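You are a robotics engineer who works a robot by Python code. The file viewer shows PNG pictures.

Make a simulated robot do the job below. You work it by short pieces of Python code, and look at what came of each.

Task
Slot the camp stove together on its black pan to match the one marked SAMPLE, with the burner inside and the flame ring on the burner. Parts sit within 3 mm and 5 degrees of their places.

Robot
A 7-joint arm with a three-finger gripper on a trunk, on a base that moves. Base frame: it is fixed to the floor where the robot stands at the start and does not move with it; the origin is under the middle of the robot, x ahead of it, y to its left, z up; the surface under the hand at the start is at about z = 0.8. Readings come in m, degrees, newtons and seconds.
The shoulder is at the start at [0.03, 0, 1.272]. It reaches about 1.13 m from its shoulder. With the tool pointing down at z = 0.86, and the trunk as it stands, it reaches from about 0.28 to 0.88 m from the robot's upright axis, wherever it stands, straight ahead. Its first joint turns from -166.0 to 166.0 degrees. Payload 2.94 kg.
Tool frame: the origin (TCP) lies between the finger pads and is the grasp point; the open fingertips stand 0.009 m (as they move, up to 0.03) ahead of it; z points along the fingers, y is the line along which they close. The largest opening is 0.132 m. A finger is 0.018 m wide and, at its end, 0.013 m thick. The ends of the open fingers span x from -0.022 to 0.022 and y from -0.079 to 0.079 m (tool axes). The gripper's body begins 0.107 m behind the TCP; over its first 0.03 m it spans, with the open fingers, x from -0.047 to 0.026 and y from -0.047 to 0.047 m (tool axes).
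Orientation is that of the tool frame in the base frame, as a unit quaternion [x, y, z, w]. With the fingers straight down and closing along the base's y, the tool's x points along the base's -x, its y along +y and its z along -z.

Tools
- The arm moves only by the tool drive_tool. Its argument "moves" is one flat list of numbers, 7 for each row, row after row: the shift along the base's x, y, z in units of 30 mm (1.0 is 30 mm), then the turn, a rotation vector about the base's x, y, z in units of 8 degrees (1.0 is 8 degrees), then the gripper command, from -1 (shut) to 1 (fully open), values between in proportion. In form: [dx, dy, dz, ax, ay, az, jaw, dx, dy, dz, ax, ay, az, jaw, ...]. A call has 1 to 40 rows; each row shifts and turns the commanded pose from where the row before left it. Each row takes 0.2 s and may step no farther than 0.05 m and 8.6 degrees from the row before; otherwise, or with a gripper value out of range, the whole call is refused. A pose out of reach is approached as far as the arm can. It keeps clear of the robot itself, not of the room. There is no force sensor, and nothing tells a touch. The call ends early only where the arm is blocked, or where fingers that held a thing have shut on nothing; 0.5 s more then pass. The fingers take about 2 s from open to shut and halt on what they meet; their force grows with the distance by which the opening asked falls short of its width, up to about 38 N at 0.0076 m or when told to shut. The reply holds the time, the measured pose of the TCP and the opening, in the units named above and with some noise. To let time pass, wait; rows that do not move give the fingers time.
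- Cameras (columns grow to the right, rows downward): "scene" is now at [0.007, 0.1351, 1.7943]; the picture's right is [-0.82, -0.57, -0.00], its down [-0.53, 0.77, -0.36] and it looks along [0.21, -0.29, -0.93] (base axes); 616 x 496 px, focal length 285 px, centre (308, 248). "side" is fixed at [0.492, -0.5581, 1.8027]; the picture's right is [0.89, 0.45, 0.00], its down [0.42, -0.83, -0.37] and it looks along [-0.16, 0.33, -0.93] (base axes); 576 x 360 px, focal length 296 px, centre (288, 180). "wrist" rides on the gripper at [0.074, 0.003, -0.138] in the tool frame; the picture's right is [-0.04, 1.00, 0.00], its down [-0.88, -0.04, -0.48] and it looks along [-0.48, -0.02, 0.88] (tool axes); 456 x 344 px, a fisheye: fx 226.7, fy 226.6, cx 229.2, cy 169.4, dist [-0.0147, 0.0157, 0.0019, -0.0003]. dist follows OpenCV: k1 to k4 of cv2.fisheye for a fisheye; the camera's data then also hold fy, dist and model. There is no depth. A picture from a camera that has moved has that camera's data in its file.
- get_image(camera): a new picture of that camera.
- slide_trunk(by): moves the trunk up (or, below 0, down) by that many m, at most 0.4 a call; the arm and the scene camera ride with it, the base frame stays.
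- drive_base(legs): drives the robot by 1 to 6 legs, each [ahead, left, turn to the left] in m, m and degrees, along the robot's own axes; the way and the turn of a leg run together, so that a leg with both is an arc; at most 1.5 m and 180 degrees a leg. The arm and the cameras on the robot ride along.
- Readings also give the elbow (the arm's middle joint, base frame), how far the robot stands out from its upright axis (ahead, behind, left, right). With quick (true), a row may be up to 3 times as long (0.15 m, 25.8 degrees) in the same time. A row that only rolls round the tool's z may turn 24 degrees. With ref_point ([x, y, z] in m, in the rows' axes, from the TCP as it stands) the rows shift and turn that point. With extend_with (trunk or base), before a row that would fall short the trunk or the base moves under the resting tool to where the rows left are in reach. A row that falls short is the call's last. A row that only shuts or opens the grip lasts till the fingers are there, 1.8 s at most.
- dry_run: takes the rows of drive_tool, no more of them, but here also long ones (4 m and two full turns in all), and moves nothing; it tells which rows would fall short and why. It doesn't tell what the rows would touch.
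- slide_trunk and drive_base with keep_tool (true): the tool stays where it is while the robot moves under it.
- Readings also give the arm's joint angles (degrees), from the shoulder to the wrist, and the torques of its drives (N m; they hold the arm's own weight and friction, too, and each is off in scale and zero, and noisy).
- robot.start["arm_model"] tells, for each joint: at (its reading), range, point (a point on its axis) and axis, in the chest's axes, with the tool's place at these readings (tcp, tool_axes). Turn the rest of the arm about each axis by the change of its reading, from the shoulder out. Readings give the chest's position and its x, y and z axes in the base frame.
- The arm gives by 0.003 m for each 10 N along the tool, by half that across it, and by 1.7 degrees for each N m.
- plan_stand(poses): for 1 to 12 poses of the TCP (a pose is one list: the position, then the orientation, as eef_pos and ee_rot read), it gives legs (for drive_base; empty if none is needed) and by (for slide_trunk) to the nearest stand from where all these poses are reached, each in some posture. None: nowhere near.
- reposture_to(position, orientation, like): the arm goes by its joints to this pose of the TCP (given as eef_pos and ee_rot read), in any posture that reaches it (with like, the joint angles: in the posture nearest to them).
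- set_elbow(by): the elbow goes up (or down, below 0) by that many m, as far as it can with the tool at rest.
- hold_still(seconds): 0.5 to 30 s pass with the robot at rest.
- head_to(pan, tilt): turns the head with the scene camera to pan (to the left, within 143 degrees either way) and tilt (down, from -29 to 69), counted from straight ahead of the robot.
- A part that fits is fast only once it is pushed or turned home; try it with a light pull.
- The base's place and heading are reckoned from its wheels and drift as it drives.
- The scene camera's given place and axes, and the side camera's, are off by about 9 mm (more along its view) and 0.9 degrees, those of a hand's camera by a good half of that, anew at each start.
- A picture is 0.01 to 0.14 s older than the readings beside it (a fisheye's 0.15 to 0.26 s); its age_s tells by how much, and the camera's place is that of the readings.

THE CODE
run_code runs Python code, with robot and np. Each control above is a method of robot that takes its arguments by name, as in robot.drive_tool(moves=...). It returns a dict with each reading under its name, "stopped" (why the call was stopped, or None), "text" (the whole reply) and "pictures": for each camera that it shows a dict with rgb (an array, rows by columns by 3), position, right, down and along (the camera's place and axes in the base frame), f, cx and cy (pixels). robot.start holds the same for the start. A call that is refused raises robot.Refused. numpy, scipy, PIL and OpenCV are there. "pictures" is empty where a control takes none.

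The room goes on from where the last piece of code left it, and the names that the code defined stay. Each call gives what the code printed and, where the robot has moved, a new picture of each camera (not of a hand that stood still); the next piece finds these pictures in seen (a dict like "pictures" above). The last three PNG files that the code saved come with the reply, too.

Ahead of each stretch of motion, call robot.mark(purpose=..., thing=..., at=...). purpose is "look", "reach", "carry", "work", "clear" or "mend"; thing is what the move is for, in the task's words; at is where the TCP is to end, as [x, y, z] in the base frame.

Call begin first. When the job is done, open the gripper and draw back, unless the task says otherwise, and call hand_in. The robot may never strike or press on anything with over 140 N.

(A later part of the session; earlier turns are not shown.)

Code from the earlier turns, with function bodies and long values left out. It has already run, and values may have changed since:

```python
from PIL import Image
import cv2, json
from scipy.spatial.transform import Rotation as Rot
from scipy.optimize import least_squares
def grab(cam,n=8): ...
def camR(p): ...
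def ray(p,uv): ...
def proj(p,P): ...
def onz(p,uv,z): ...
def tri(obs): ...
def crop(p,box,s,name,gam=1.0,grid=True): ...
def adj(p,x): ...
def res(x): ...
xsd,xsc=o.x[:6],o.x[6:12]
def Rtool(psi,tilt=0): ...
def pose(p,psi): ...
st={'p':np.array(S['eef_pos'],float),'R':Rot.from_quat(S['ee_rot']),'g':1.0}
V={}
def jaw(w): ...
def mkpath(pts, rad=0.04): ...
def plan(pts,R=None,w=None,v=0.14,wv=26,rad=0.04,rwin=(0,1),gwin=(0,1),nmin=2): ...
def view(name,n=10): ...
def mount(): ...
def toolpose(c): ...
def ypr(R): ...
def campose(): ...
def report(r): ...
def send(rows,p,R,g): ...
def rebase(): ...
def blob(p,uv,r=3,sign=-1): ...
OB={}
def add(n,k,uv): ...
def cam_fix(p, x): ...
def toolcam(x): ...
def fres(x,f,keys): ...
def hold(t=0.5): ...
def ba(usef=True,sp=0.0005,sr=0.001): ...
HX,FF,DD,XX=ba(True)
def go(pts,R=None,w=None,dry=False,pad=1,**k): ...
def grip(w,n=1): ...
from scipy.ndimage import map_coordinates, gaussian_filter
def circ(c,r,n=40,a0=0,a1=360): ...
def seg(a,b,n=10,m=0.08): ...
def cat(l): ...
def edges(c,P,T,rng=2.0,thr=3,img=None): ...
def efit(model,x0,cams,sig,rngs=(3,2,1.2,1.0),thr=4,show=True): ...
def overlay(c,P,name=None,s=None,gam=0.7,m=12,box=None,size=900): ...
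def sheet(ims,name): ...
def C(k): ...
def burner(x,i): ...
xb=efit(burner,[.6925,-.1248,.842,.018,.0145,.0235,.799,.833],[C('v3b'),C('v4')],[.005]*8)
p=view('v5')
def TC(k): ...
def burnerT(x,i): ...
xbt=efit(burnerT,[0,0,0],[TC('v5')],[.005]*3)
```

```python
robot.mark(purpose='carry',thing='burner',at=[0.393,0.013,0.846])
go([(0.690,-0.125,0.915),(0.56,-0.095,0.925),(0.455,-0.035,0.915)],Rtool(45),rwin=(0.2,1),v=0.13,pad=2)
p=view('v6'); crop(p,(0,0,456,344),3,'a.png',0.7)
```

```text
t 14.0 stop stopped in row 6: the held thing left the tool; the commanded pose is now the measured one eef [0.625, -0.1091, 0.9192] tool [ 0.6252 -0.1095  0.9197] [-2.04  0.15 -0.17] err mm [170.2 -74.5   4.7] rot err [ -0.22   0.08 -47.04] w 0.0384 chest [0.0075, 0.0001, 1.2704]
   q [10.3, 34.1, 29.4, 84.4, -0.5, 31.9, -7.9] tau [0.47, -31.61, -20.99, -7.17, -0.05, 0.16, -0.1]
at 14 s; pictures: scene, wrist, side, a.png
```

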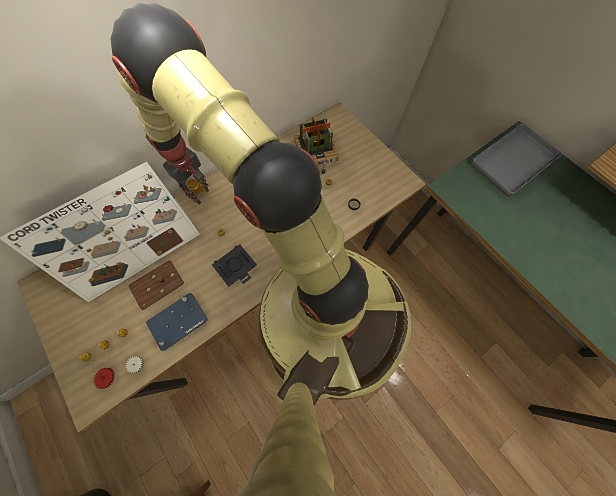

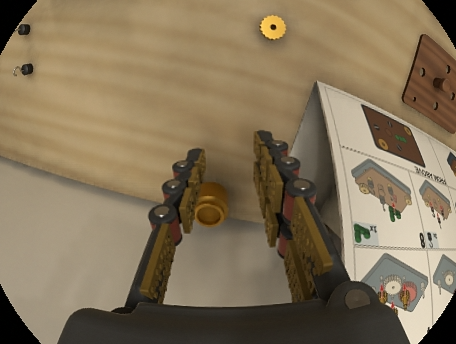

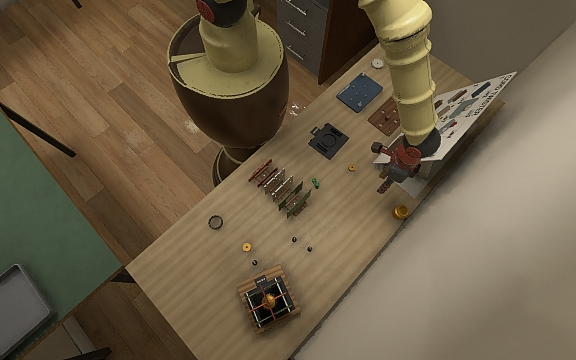

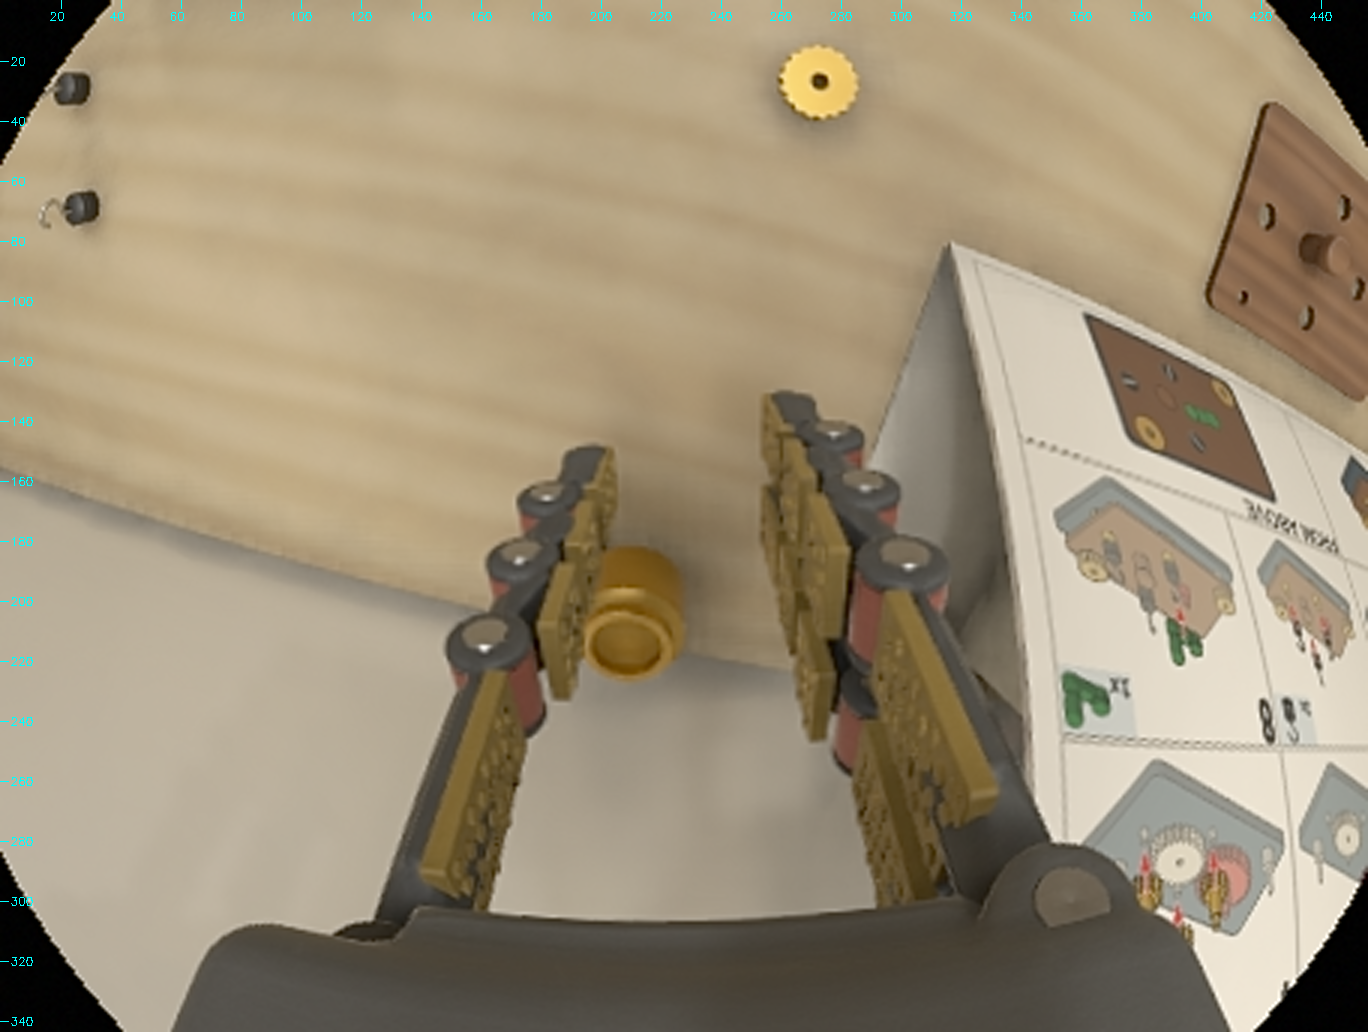

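```python
hold(); p=view('v6b'); c=C('v6b'); print(cv2.phaseCorrelate(V['v6']['rgb'].mean(2)[0:130,200:440].astype(np.float32),p['rgb'].mean(2)[0:130,200:440].astype(np.float32)),p['position']-V['v6']['position'])
b0=onz(c,(209,214),0.8436)[0]; print(b0)
def burner2(x,i): return cat([circ(x[:3],.0185),circ(x[:3],.0147,20,-130,90),circ((x[0],x[1],x[2]-.0415),.0236,14,110,200)])
xb2=efit(burner2,b0,[c],[.005,.005,.0005]); a=overlay(c,burner2(xb2,0)[0],m=25,size=700)
print('edge',onz(c,[(0,155.5),(80,181),(150,200),(255,221.5)],0.80))
sc6=adj(grab('scene',8),xsc); sd6=adj(grab('side',8),xsd)
b=crop(sc6,(0,340,110,450),6,None,0.7); sheet([a,b],'a.png')
sheet([crop(V['v5'],(130,110,340,320),4,None,0.7),crop(V['v6b'],(130,110,340,320),4,None,0.7)],'b.png')
sheet([crop(sc6,(380,120,490,230),6,None,0.7),crop(sd6,(340,140,450,250),6,None,0.7)],'c.png')
```

```text
t 14.6 stop None eef [0.6246, -0.1087, 0.9192] tool [ 0.6243 -0.1097  0.9207] [-2.07  0.23 -0.22] err mm [169.3 -74.7   5.7] rot err [ -0.3    0.14 -47.07] w 0.0384 chest [0.0073, 0.0002, 1.2704]
   q [10.3, 34.0, 29.4, 84.5, -0.5, 32.0, -7.8] tau [0.72, -30.65, -21.75, -7.68, 0.0, 0.15, -0.06]
((-0.21403841817820535, 0.20370819862016276), 0.9773103273650746) [-0.0007 -0.0001  0.0011]
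[ 0.7187 -0.1409  0.8436]
fit [ 0.7211 -0.1423  0.8441] 
  sd [0.0004 0.0001 0.0005] n [70] med px 0.17
edge [[ 0.6216 -0.5481  0.8   ]
 [ 0.6865 -0.3472  0.8   ]
 [ 0.7246 -0.2321  0.8   ]
 [ 0.7731 -0.0818  0.8   ]]
at 15 s; pictures: scene, wrist, side, a.png, b.png, c.png
```

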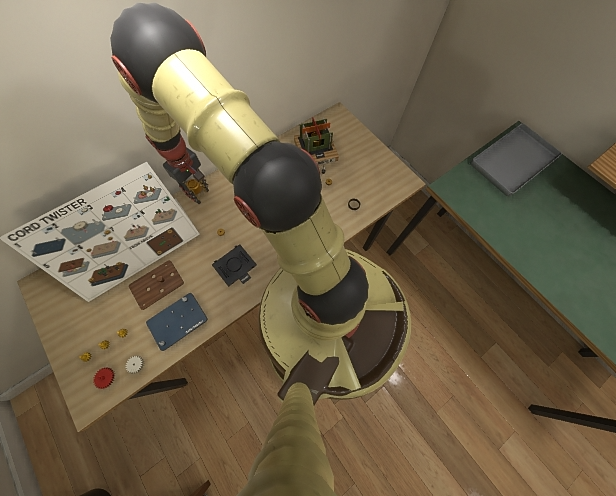

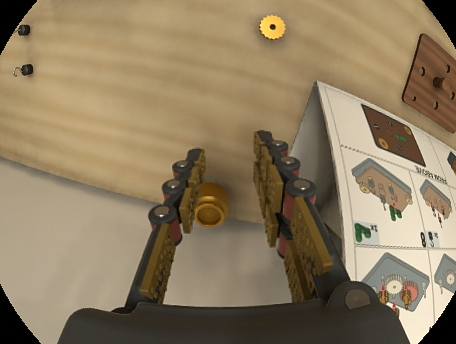

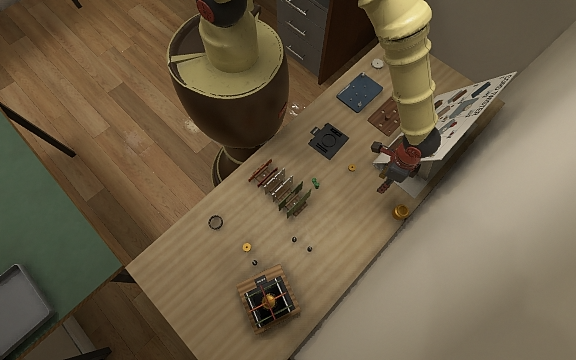

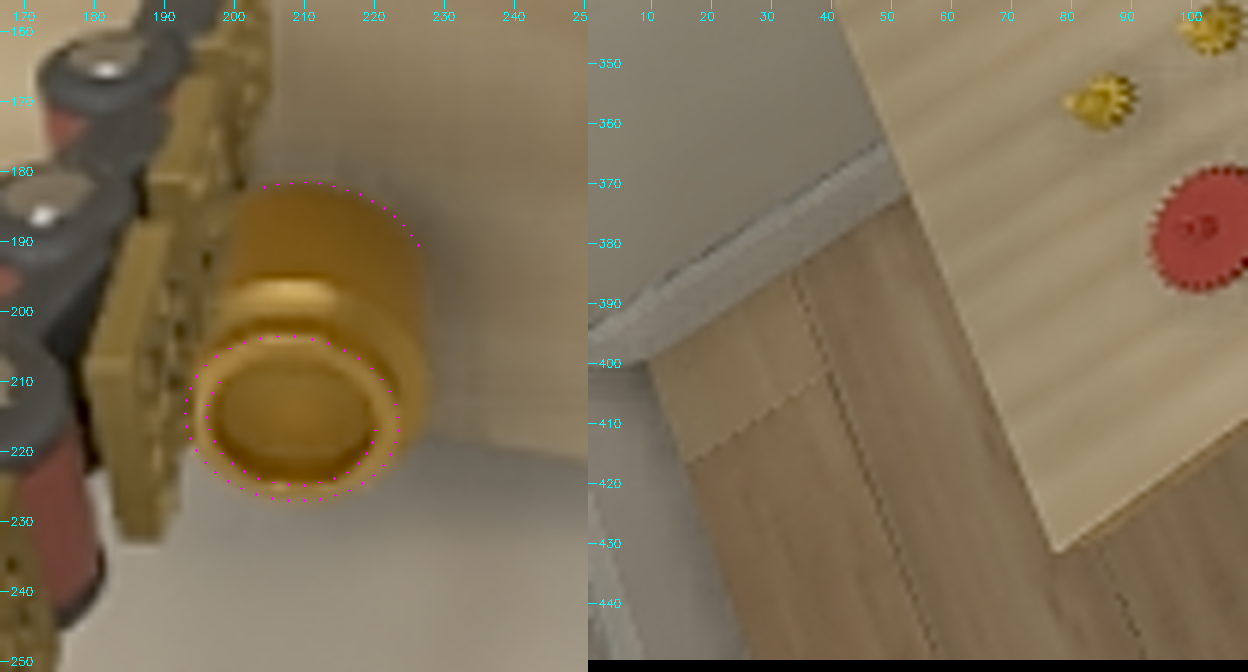

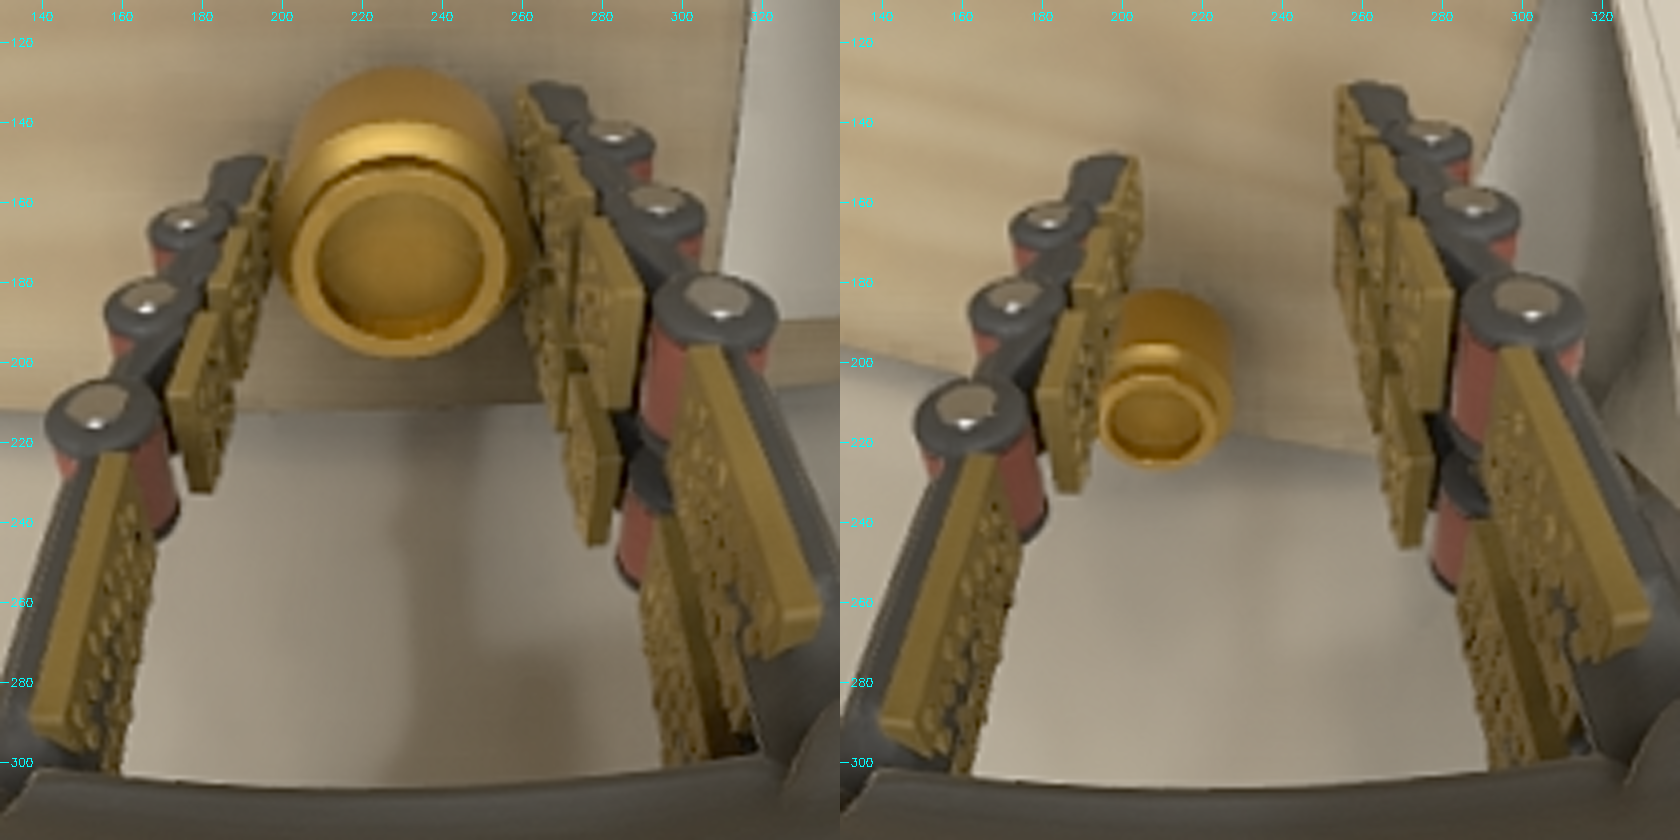

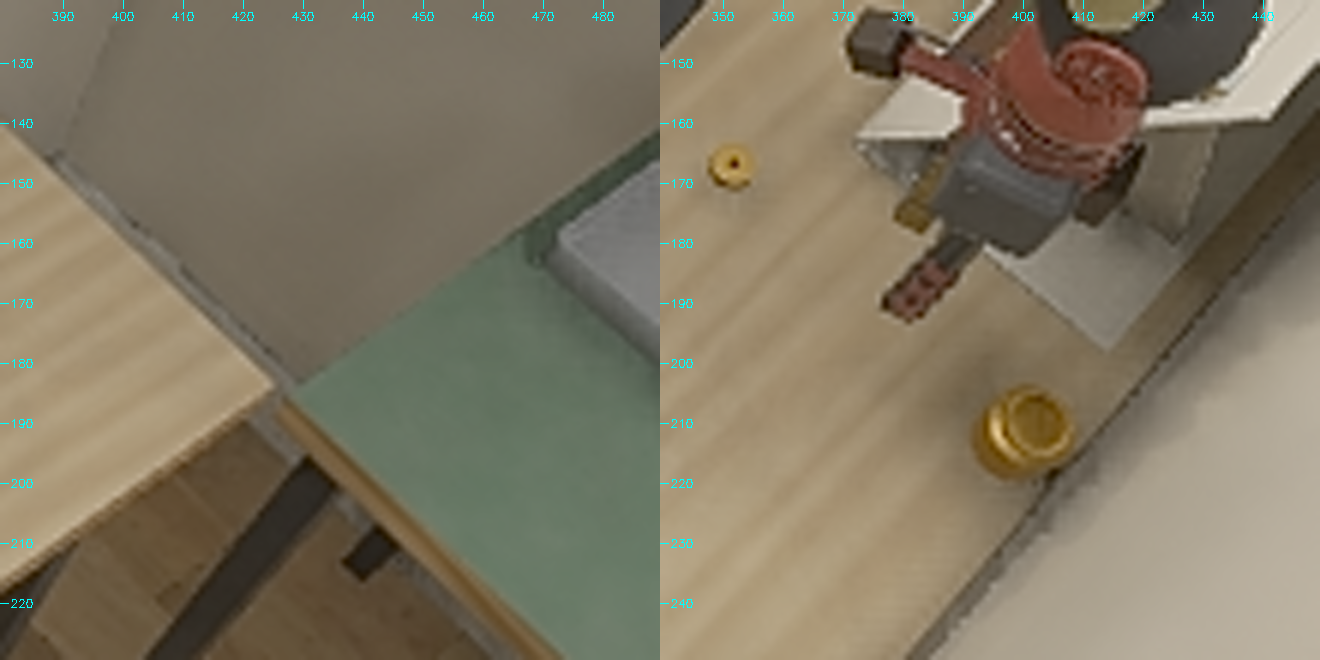

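```python
nw=np.array([np.cos(np.radians(-18)),np.sin(np.radians(-18)),0])
P=onz(sc6,[(10,399.7),(52.5,372.7)],0); print(P,P@nw)
for h in (0.06,0.08,0.1):
    P=onz(sc6,[(10,387.5),(49,362.7)],h); print(h,P@nw)
P=onz(sc6,[(18,283),(339,102),(77.5,431.5),(425.5,183.5)],0.802); print(P,P@nw)
P=onz(sc6,[(389,145)],0.08); print('corner',P,P@nw)
# room corner line in scene & wrist views
c0=C('v0'); c1=C('v1')
def vline(c,uvs):
    d=ray(c,uvs); d=d[:,:2]/np.linalg.norm(d[:,:2],axis=1,keepdims=True); print(np.degrees(np.arctan2(d[:,1],d[:,0]))); return c['position'][:2],d.mean(0)
sheet([crop(V['v0'],(0,100,110,200),6,None,0.8),crop(V['v1'],(0,120,70,200),6,None,0.8)],'a.png')
P=onz(c0,[(79,128)],0); print(P,P@nw)
P=onz(c0,[(71,133)],0.08); print(P,P@nw)
crop(sd6,(250,0,576,360),4,'b.png')
```

```text
[[ 1.2095  1.2225 -0.    ]
 [ 1.1343  1.0045 -0.    ]] [0.7725 0.7684]
0.06 [0.8054 0.8037]
0.08 [0.7958 0.7941]
0.1 [0.7861 0.7845]
[[ 0.97    0.5006  0.802 ]
 [ 0.5188 -0.8798  0.802 ]
 [ 0.4404  0.6759  0.802 ]
 [-0.0159 -0.7092  0.802 ]] [0.7678 0.7653 0.21   0.2041]
corner [[ 0.3446 -1.4749  0.08  ]] [0.7835]
[[ 0.357  -1.4474  0.    ]] [0.7868]
[[ 0.3608 -1.4574  0.08  ]] [0.7935]
at 15 s; pictures: a.png, b.png
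```

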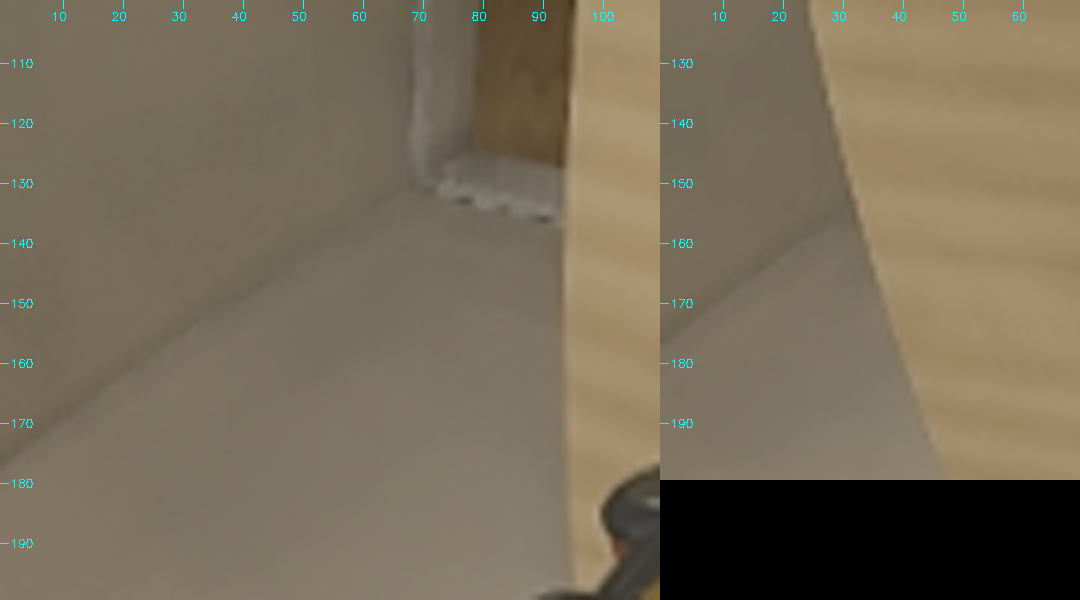

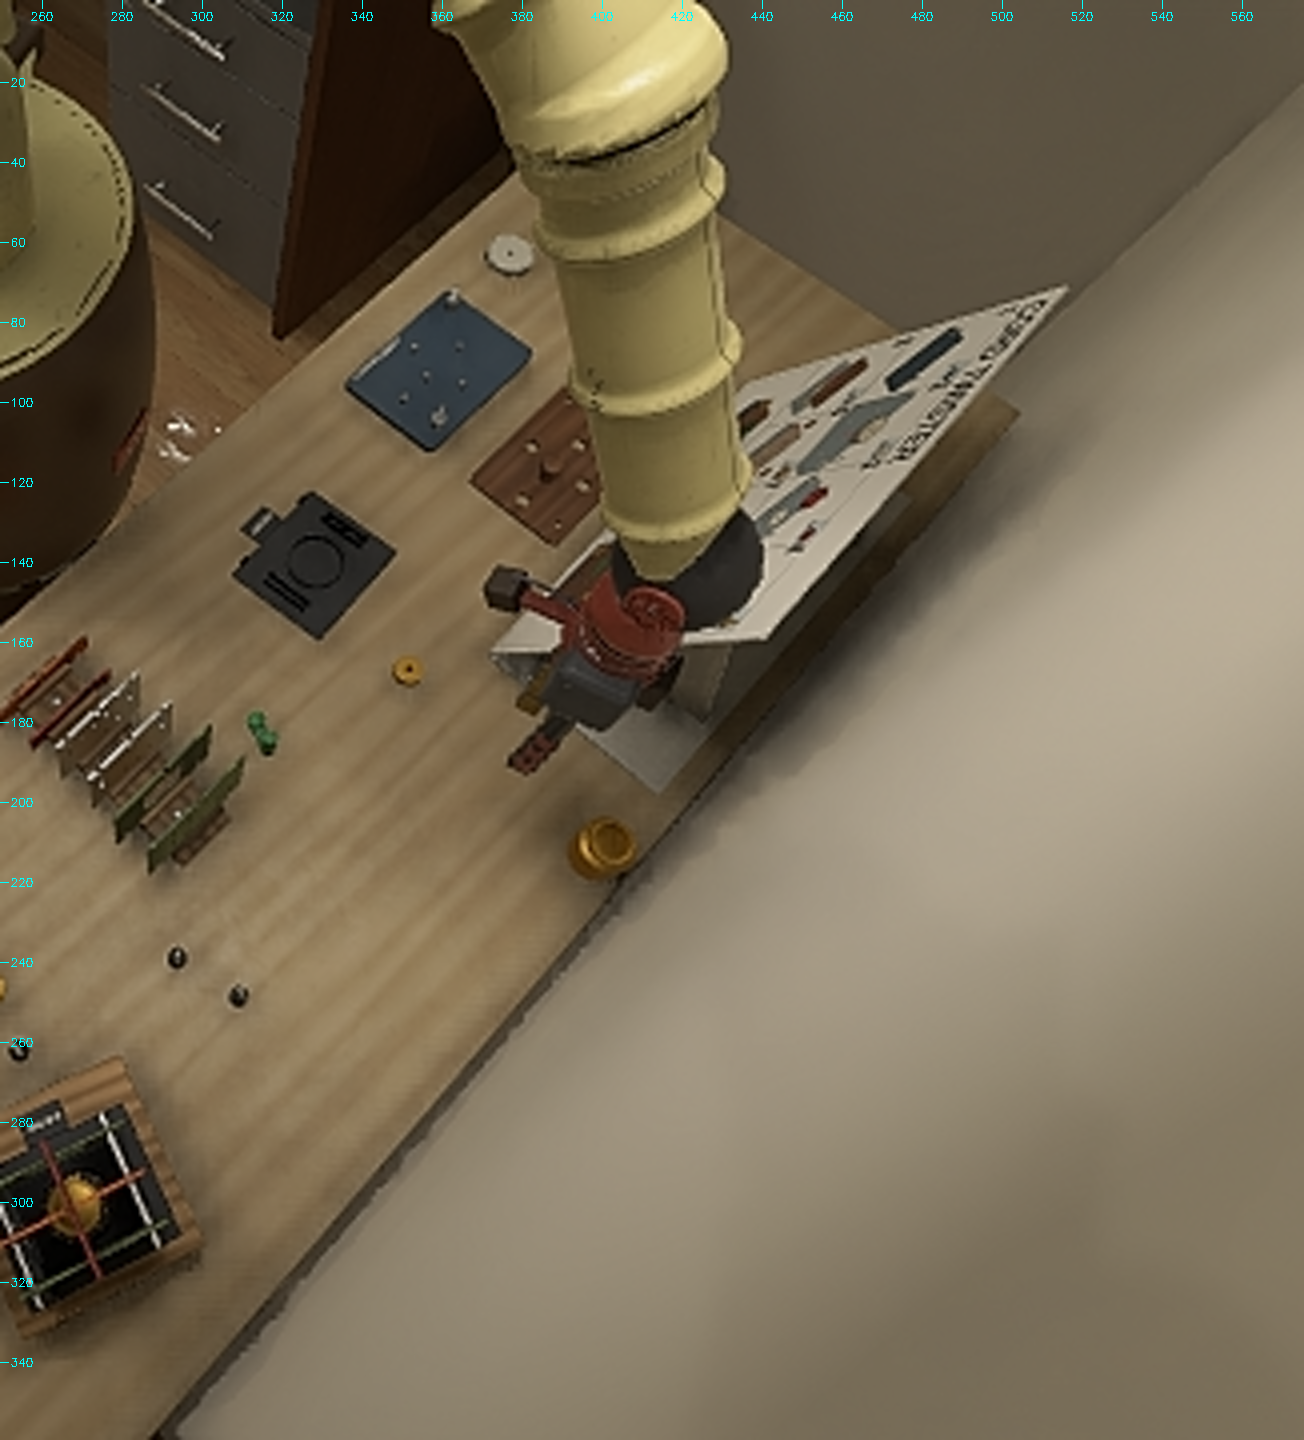

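```python
rebase()
Rg=Rtool(-18,-18); zt=Rg.apply([0,0,1]); pg=np.array([xb2[0],xb2[1],0.8225])-0.0202*zt; print(pg)
robot.mark(purpose='mend',thing='burner',at=[float(a) for a in pg])
go([pg-0.06*zt,pg-0.02*zt],Rg,w=0.069,v=0.07,gwin=(0,0.4),rwin=(0,0.7),dry=True)
go([pg-0.06*zt,pg-0.02*zt],Rg,w=0.069,v=0.07,gwin=(0,0.4),rwin=(0,0.7),pad=2)
view('v7'); c=C('v7'); xb3=efit(burner2,xb2,[c],[.005,.005,.002]); overlay(c,burner2(xb3,0)[0],'a.png',m=50,size=800)
```

```text
[ 0.7152 -0.1403  0.8417]
10 every row is in reach
t 16.8 stop None eef [0.7093, -0.1388, 0.8606] tool [ 0.7096 -0.1389  0.8604] [-17.78 -18.12  -0.07] err mm [ 0.2 -0.5 -0.3] rot err [-0.1 -0.1  0.2] w 0.0688 chest [0.0077, 0.0, 1.2705]
   q [10.8, 40.2, 34.2, 77.2, -12.1, 10.3, 18.6] tau [0.96, -32.03, -21.48, -7.8, -0.1, -0.88, -0.09]
fit [ 0.7227 -0.1418  0.8434] 
  sd [0.0002 0.0001 0.0002] n [71] med px 0.18
at 17 s; pictures: scene, wrist, side, a.png
```

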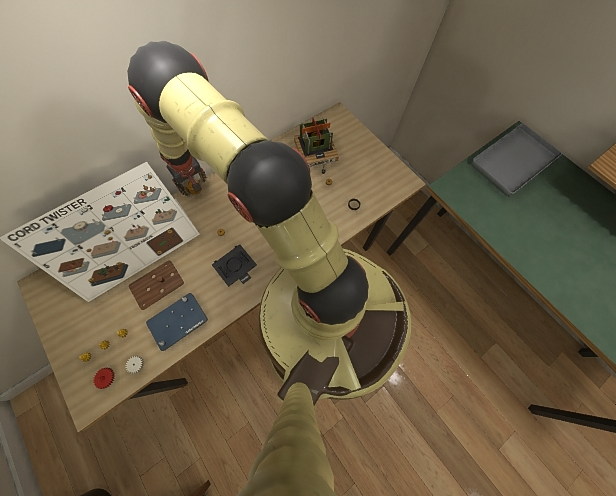

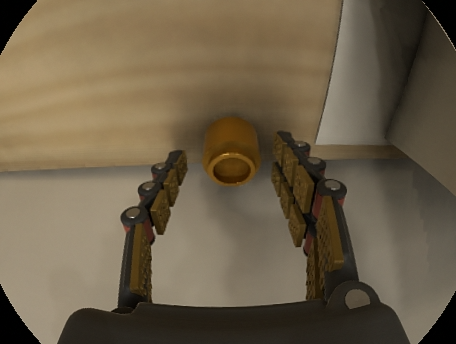

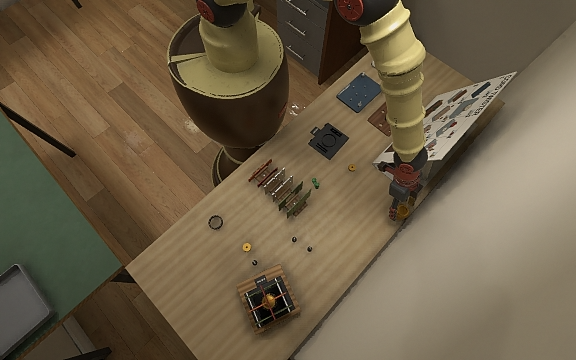

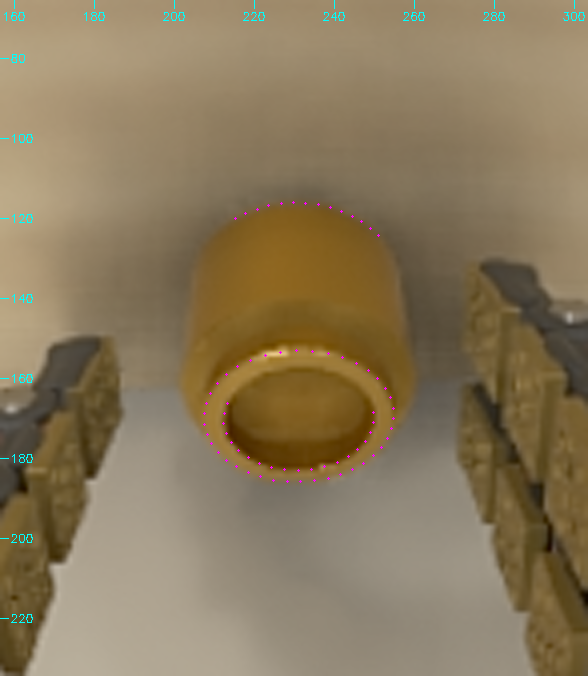

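```python
pg=np.array([0.7223,-0.1419,0.8225])-0.0202*zt
rebase(); go([pg],Rg,w=0.058,v=0.04,pad=0)
grip(0.045,2)
def burnerH(x,i):
    # burner in tool frame: top centre x[:3], tilt about tool y (deg) x[3]
    P,T=cat([circ((0,0,0),.0185),circ((0,0,0),.0147,20,60,300),circ((0,0,.0415),.0236,14,-50,55)])
    Rb=Rot.from_euler('y',x[3],degrees=True); return Rb.apply(P)+x[:3],Rb.apply(T)
view('v8'); h1=efit(burnerH,[-.0065,0,0,18],[TC('v8')],[.004,.004,.001,3])
hold(0.8); view('v9'); h2=efit(burnerH,[-.0065,0,0,18],[TC('v9')],[.004,.004,.001,3])
sheet([overlay(TC('v8'),burnerH(h1,0)[0],m=40,size=700),overlay(TC('v9'),burnerH(h2,0)[0],m=40,size=700)],'a.png')
```

```text
t 17.8 stop None eef [0.7171, -0.139, 0.8424] tool [ 0.7154 -0.1385  0.8413] [-17.94 -17.84  -0.04] err mm [-1.   1.5 -0.4] rot err [0.02 0.16 0.05] w 0.0581 chest [0.0086, -0.0015, 1.2711]
   q [10.6, 43.0, 34.0, 74.7, -12.6, 10.4, 19.4] tau [0.82, -34.28, -21.61, -7.49, -0.09, -0.82, -0.12]
t 18.7 stop None eef [0.7176, -0.139, 0.8426] tool [ 0.7166 -0.139   0.8416] [-17.98 -17.77   0.03] err mm [ 0.2  1.  -0.1] rot err [0.1  0.21 0.03] w 0.0476 chest [0.0084, -0.0015, 1.2711]
   q [10.6, 43.1, 33.9, 74.6, -12.4, 10.6, 19.2] tau [0.58, -33.53, -21.98, -7.49, 0.08, -0.79, -0.15]
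fit [-0.0059 -0.0001  0.     17.1437] 
  sd [0.0002 0.0001 0.0002 0.2515] n [74] med px 0.2
t 19.5 stop None eef [0.7176, -0.1391, 0.8427] tool [ 0.7165 -0.1391  0.8417] [-17.99 -17.77   0.04] err mm [ 0.1  0.9 -0. ] rot err [0.11 0.21 0.02] w 0.0476 chest [0.0084, -0.0015, 1.2711]
   q [10.6, 43.1, 33.9, 74.6, -12.4, 10.6, 19.1] tau [0.6, -33.49, -21.6, -7.37, -0.05, -0.84, -0.1]
fit [-0.0059 -0.0001  0.     17.0861] 
  sd [0.0002 0.0001 0.0002 0.2535] n [73] med px 0.19
at 20 s; pictures: scene, wrist, side, a.png
```

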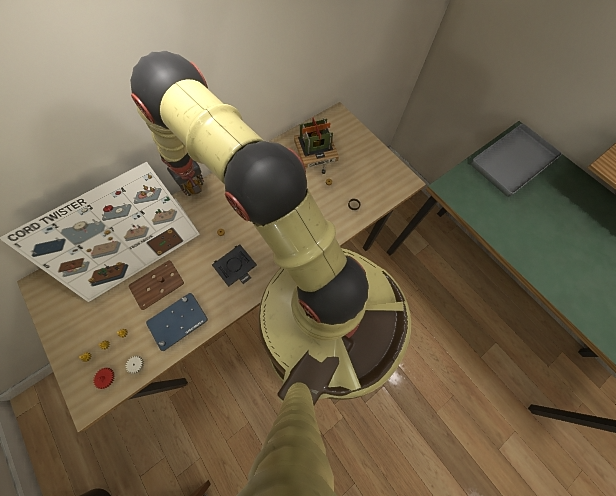

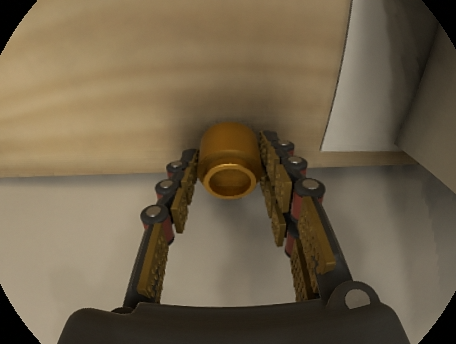

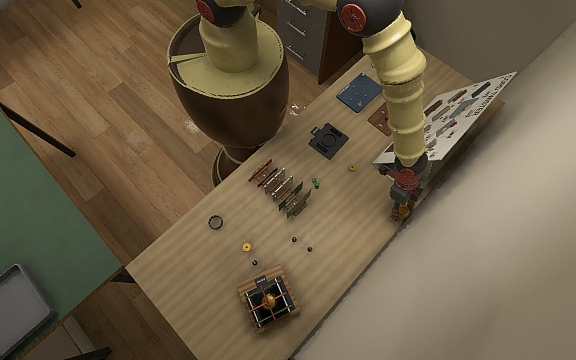

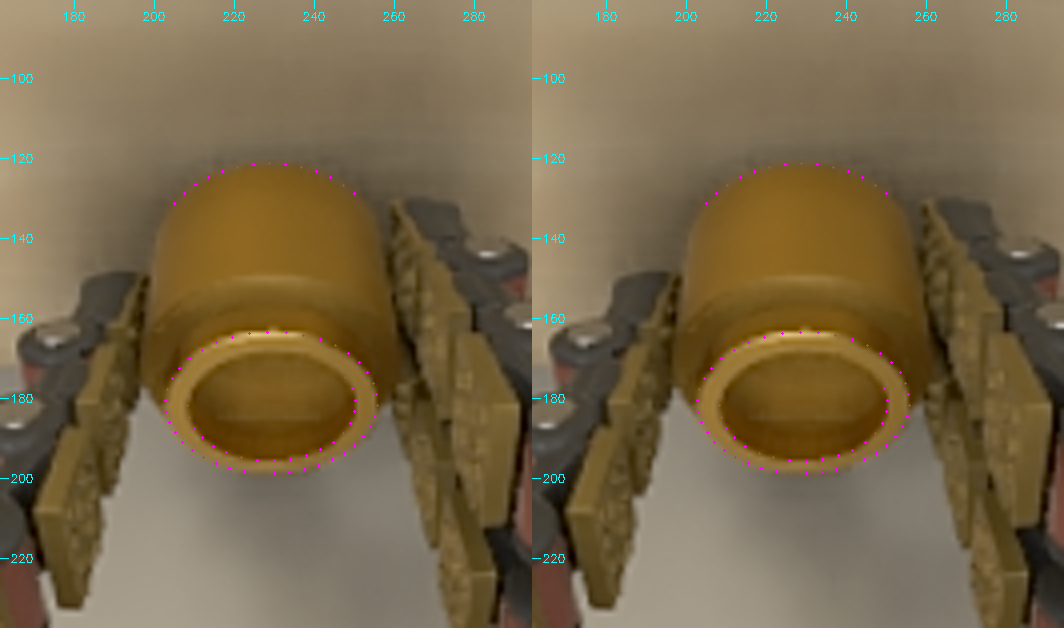

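```python
robot.mark(purpose='carry',thing='burner',at=[0.392,0.008,0.845])
go([pg+np.array([-0.003,0.001,0.012]),pg+np.array([-0.025,0.004,0.025])],v=0.04,rad=0.01)
view('v10'); h3=efit(burnerH,[-.0065,0,0,18],[TC('v10')],[.004,.004,.001,3])
overlay(TC('v10'),burnerH(h3,0)[0],'a.png',m=40,size=700);
```

```text
t 21.1 stop None eef [0.6902, -0.135, 0.8639] tool [ 0.6906 -0.1357  0.8657] [-17.9  -17.8   -0.06] err mm [-0.8  0.3 -1. ] rot err [0.   0.21 0.08] w 0.0476 chest [0.0082, -0.0014, 1.2711]
   q [10.8, 37.3, 36.0, 79.7, -13.9, 9.3, 20.5] tau [1.12, -32.77, -21.35, -7.4, 0.03, -0.87, -0.16]
fit [-0.0059 -0.0002  0.     17.2279] 
  sd [0.0002 0.0001 0.0002 0.2409] n [73] med px 0.17
at 21 s; pictures: scene, wrist, side, a.png
```

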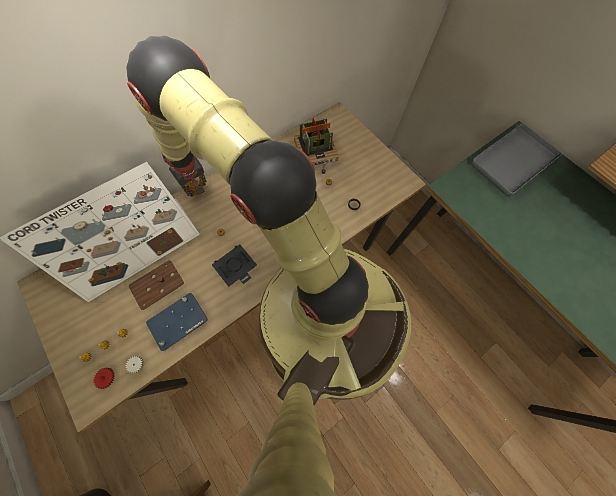

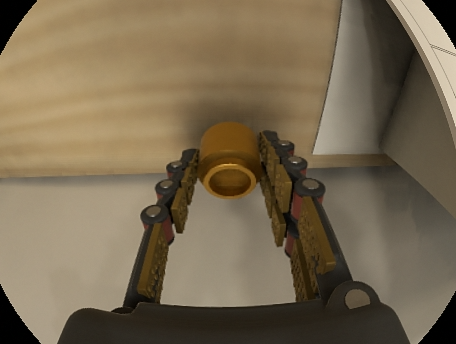

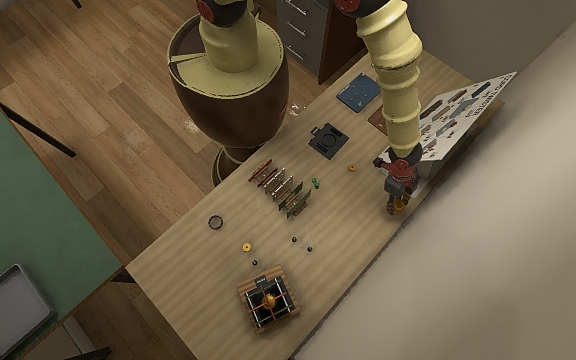

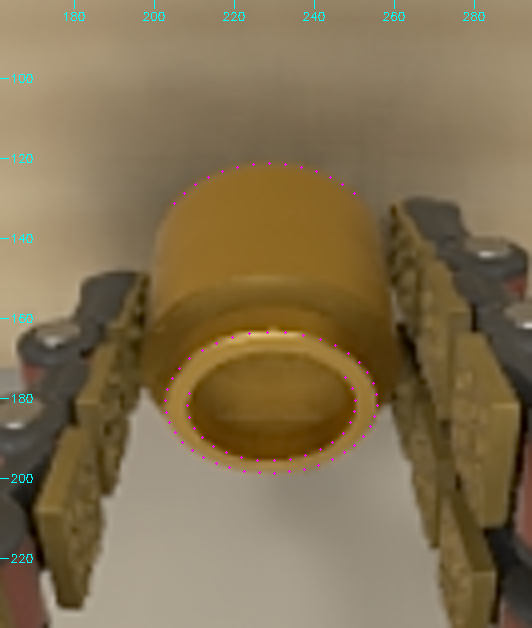

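```python
go([(0.58,-0.105,0.89),(0.43,-0.015,0.895)],Rtool(60,-18),v=0.11,pad=2,dry=True)
go([(0.58,-0.105,0.89),(0.43,-0.015,0.895)],Rtool(60,-18),v=0.11,pad=2)
p=view('v11'); h3=efit(burnerH,[-.0065,0,0,18],[TC('v11')],[.004,.004,.001,3]); crop(p,(0,0,456,344),3,'a.png',0.7);
```

```text
17 every row is in reach
t 24.7 stop None eef [0.4296, -0.0136, 0.8959] tool [ 0.4301 -0.0143  0.897 ] [ 59.59 -18.15  -0.17] err mm [0.1 0.7 2. ] rot err [ 0.05 -0.22 -0.46] w 0.0476 chest [0.0021, 0.0008, 1.2701]
   q [13.6, -21.9, 95.0, 80.5, 41.6, 26.8, -110.7] tau [1.07, -13.96, -21.17, -6.75, 0.23, 0.45, -0.06]
fit [-0.0057 -0.      0.     17.1392] 
  sd [0.0001 0.0001 0.0002 0.1917] n [72] med px 0.12
at 25 s; pictures: scene, wrist, side, a.png
```

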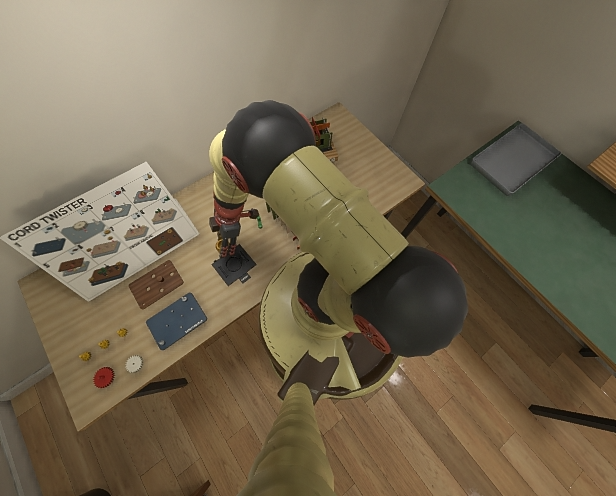

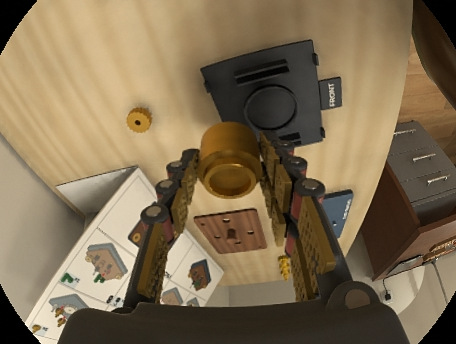

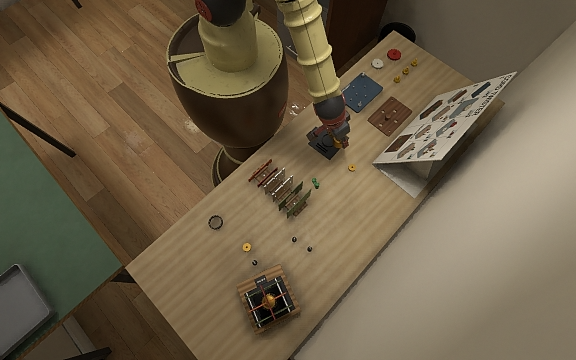

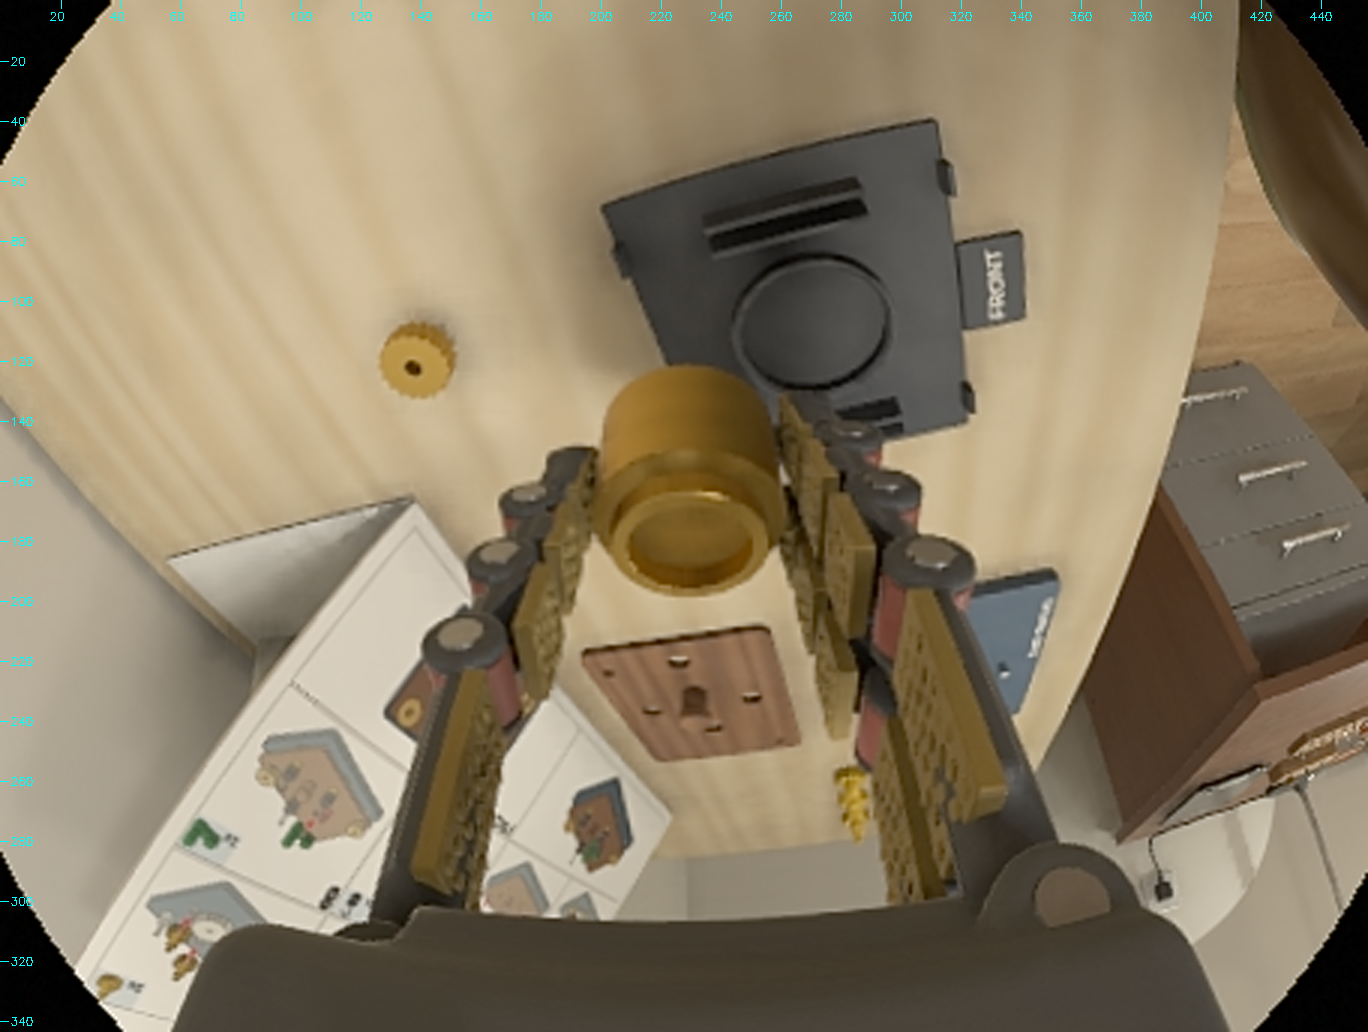

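```python
p=view('v11',24); crop(p,(192,32,348,156),9,'a.png',0.55)
crop(V['v1'],(392,58,456,140),12,'b.png',0.55)
c=C('v11'); print(onz(c,[(199.7,68.3),(311.7,39.3),(322.6,139.8),(270.3,106.5)],0.803))
print(tri([(c,(137.2,122)),(C('v6b'),(272.7,26.5)),(C('v1'),OB['y2']['v1'])]))
print(tri([(c,(199.7,68.3)),(C('v1'),OB['panD']['v1'])]))
```

```text
[[ 0.4298 -0.063   0.803 ]
 [ 0.328  -0.0369  0.803 ]
 [ 0.3579  0.0814  0.803 ]
 [ 0.394   0.0087  0.803 ]]
(array([ 0.5134, -0.0574,  0.8138]), [array([ 0.98, -0.21]), array([-0.26, -0.19]), array([-0.06,  0.55])])
(array([ 0.4285, -0.0624,  0.8022]), [array([ 1.52, -0.58]), array([-0.09,  0.77])])
at 25 s; pictures: a.png, b.png
```

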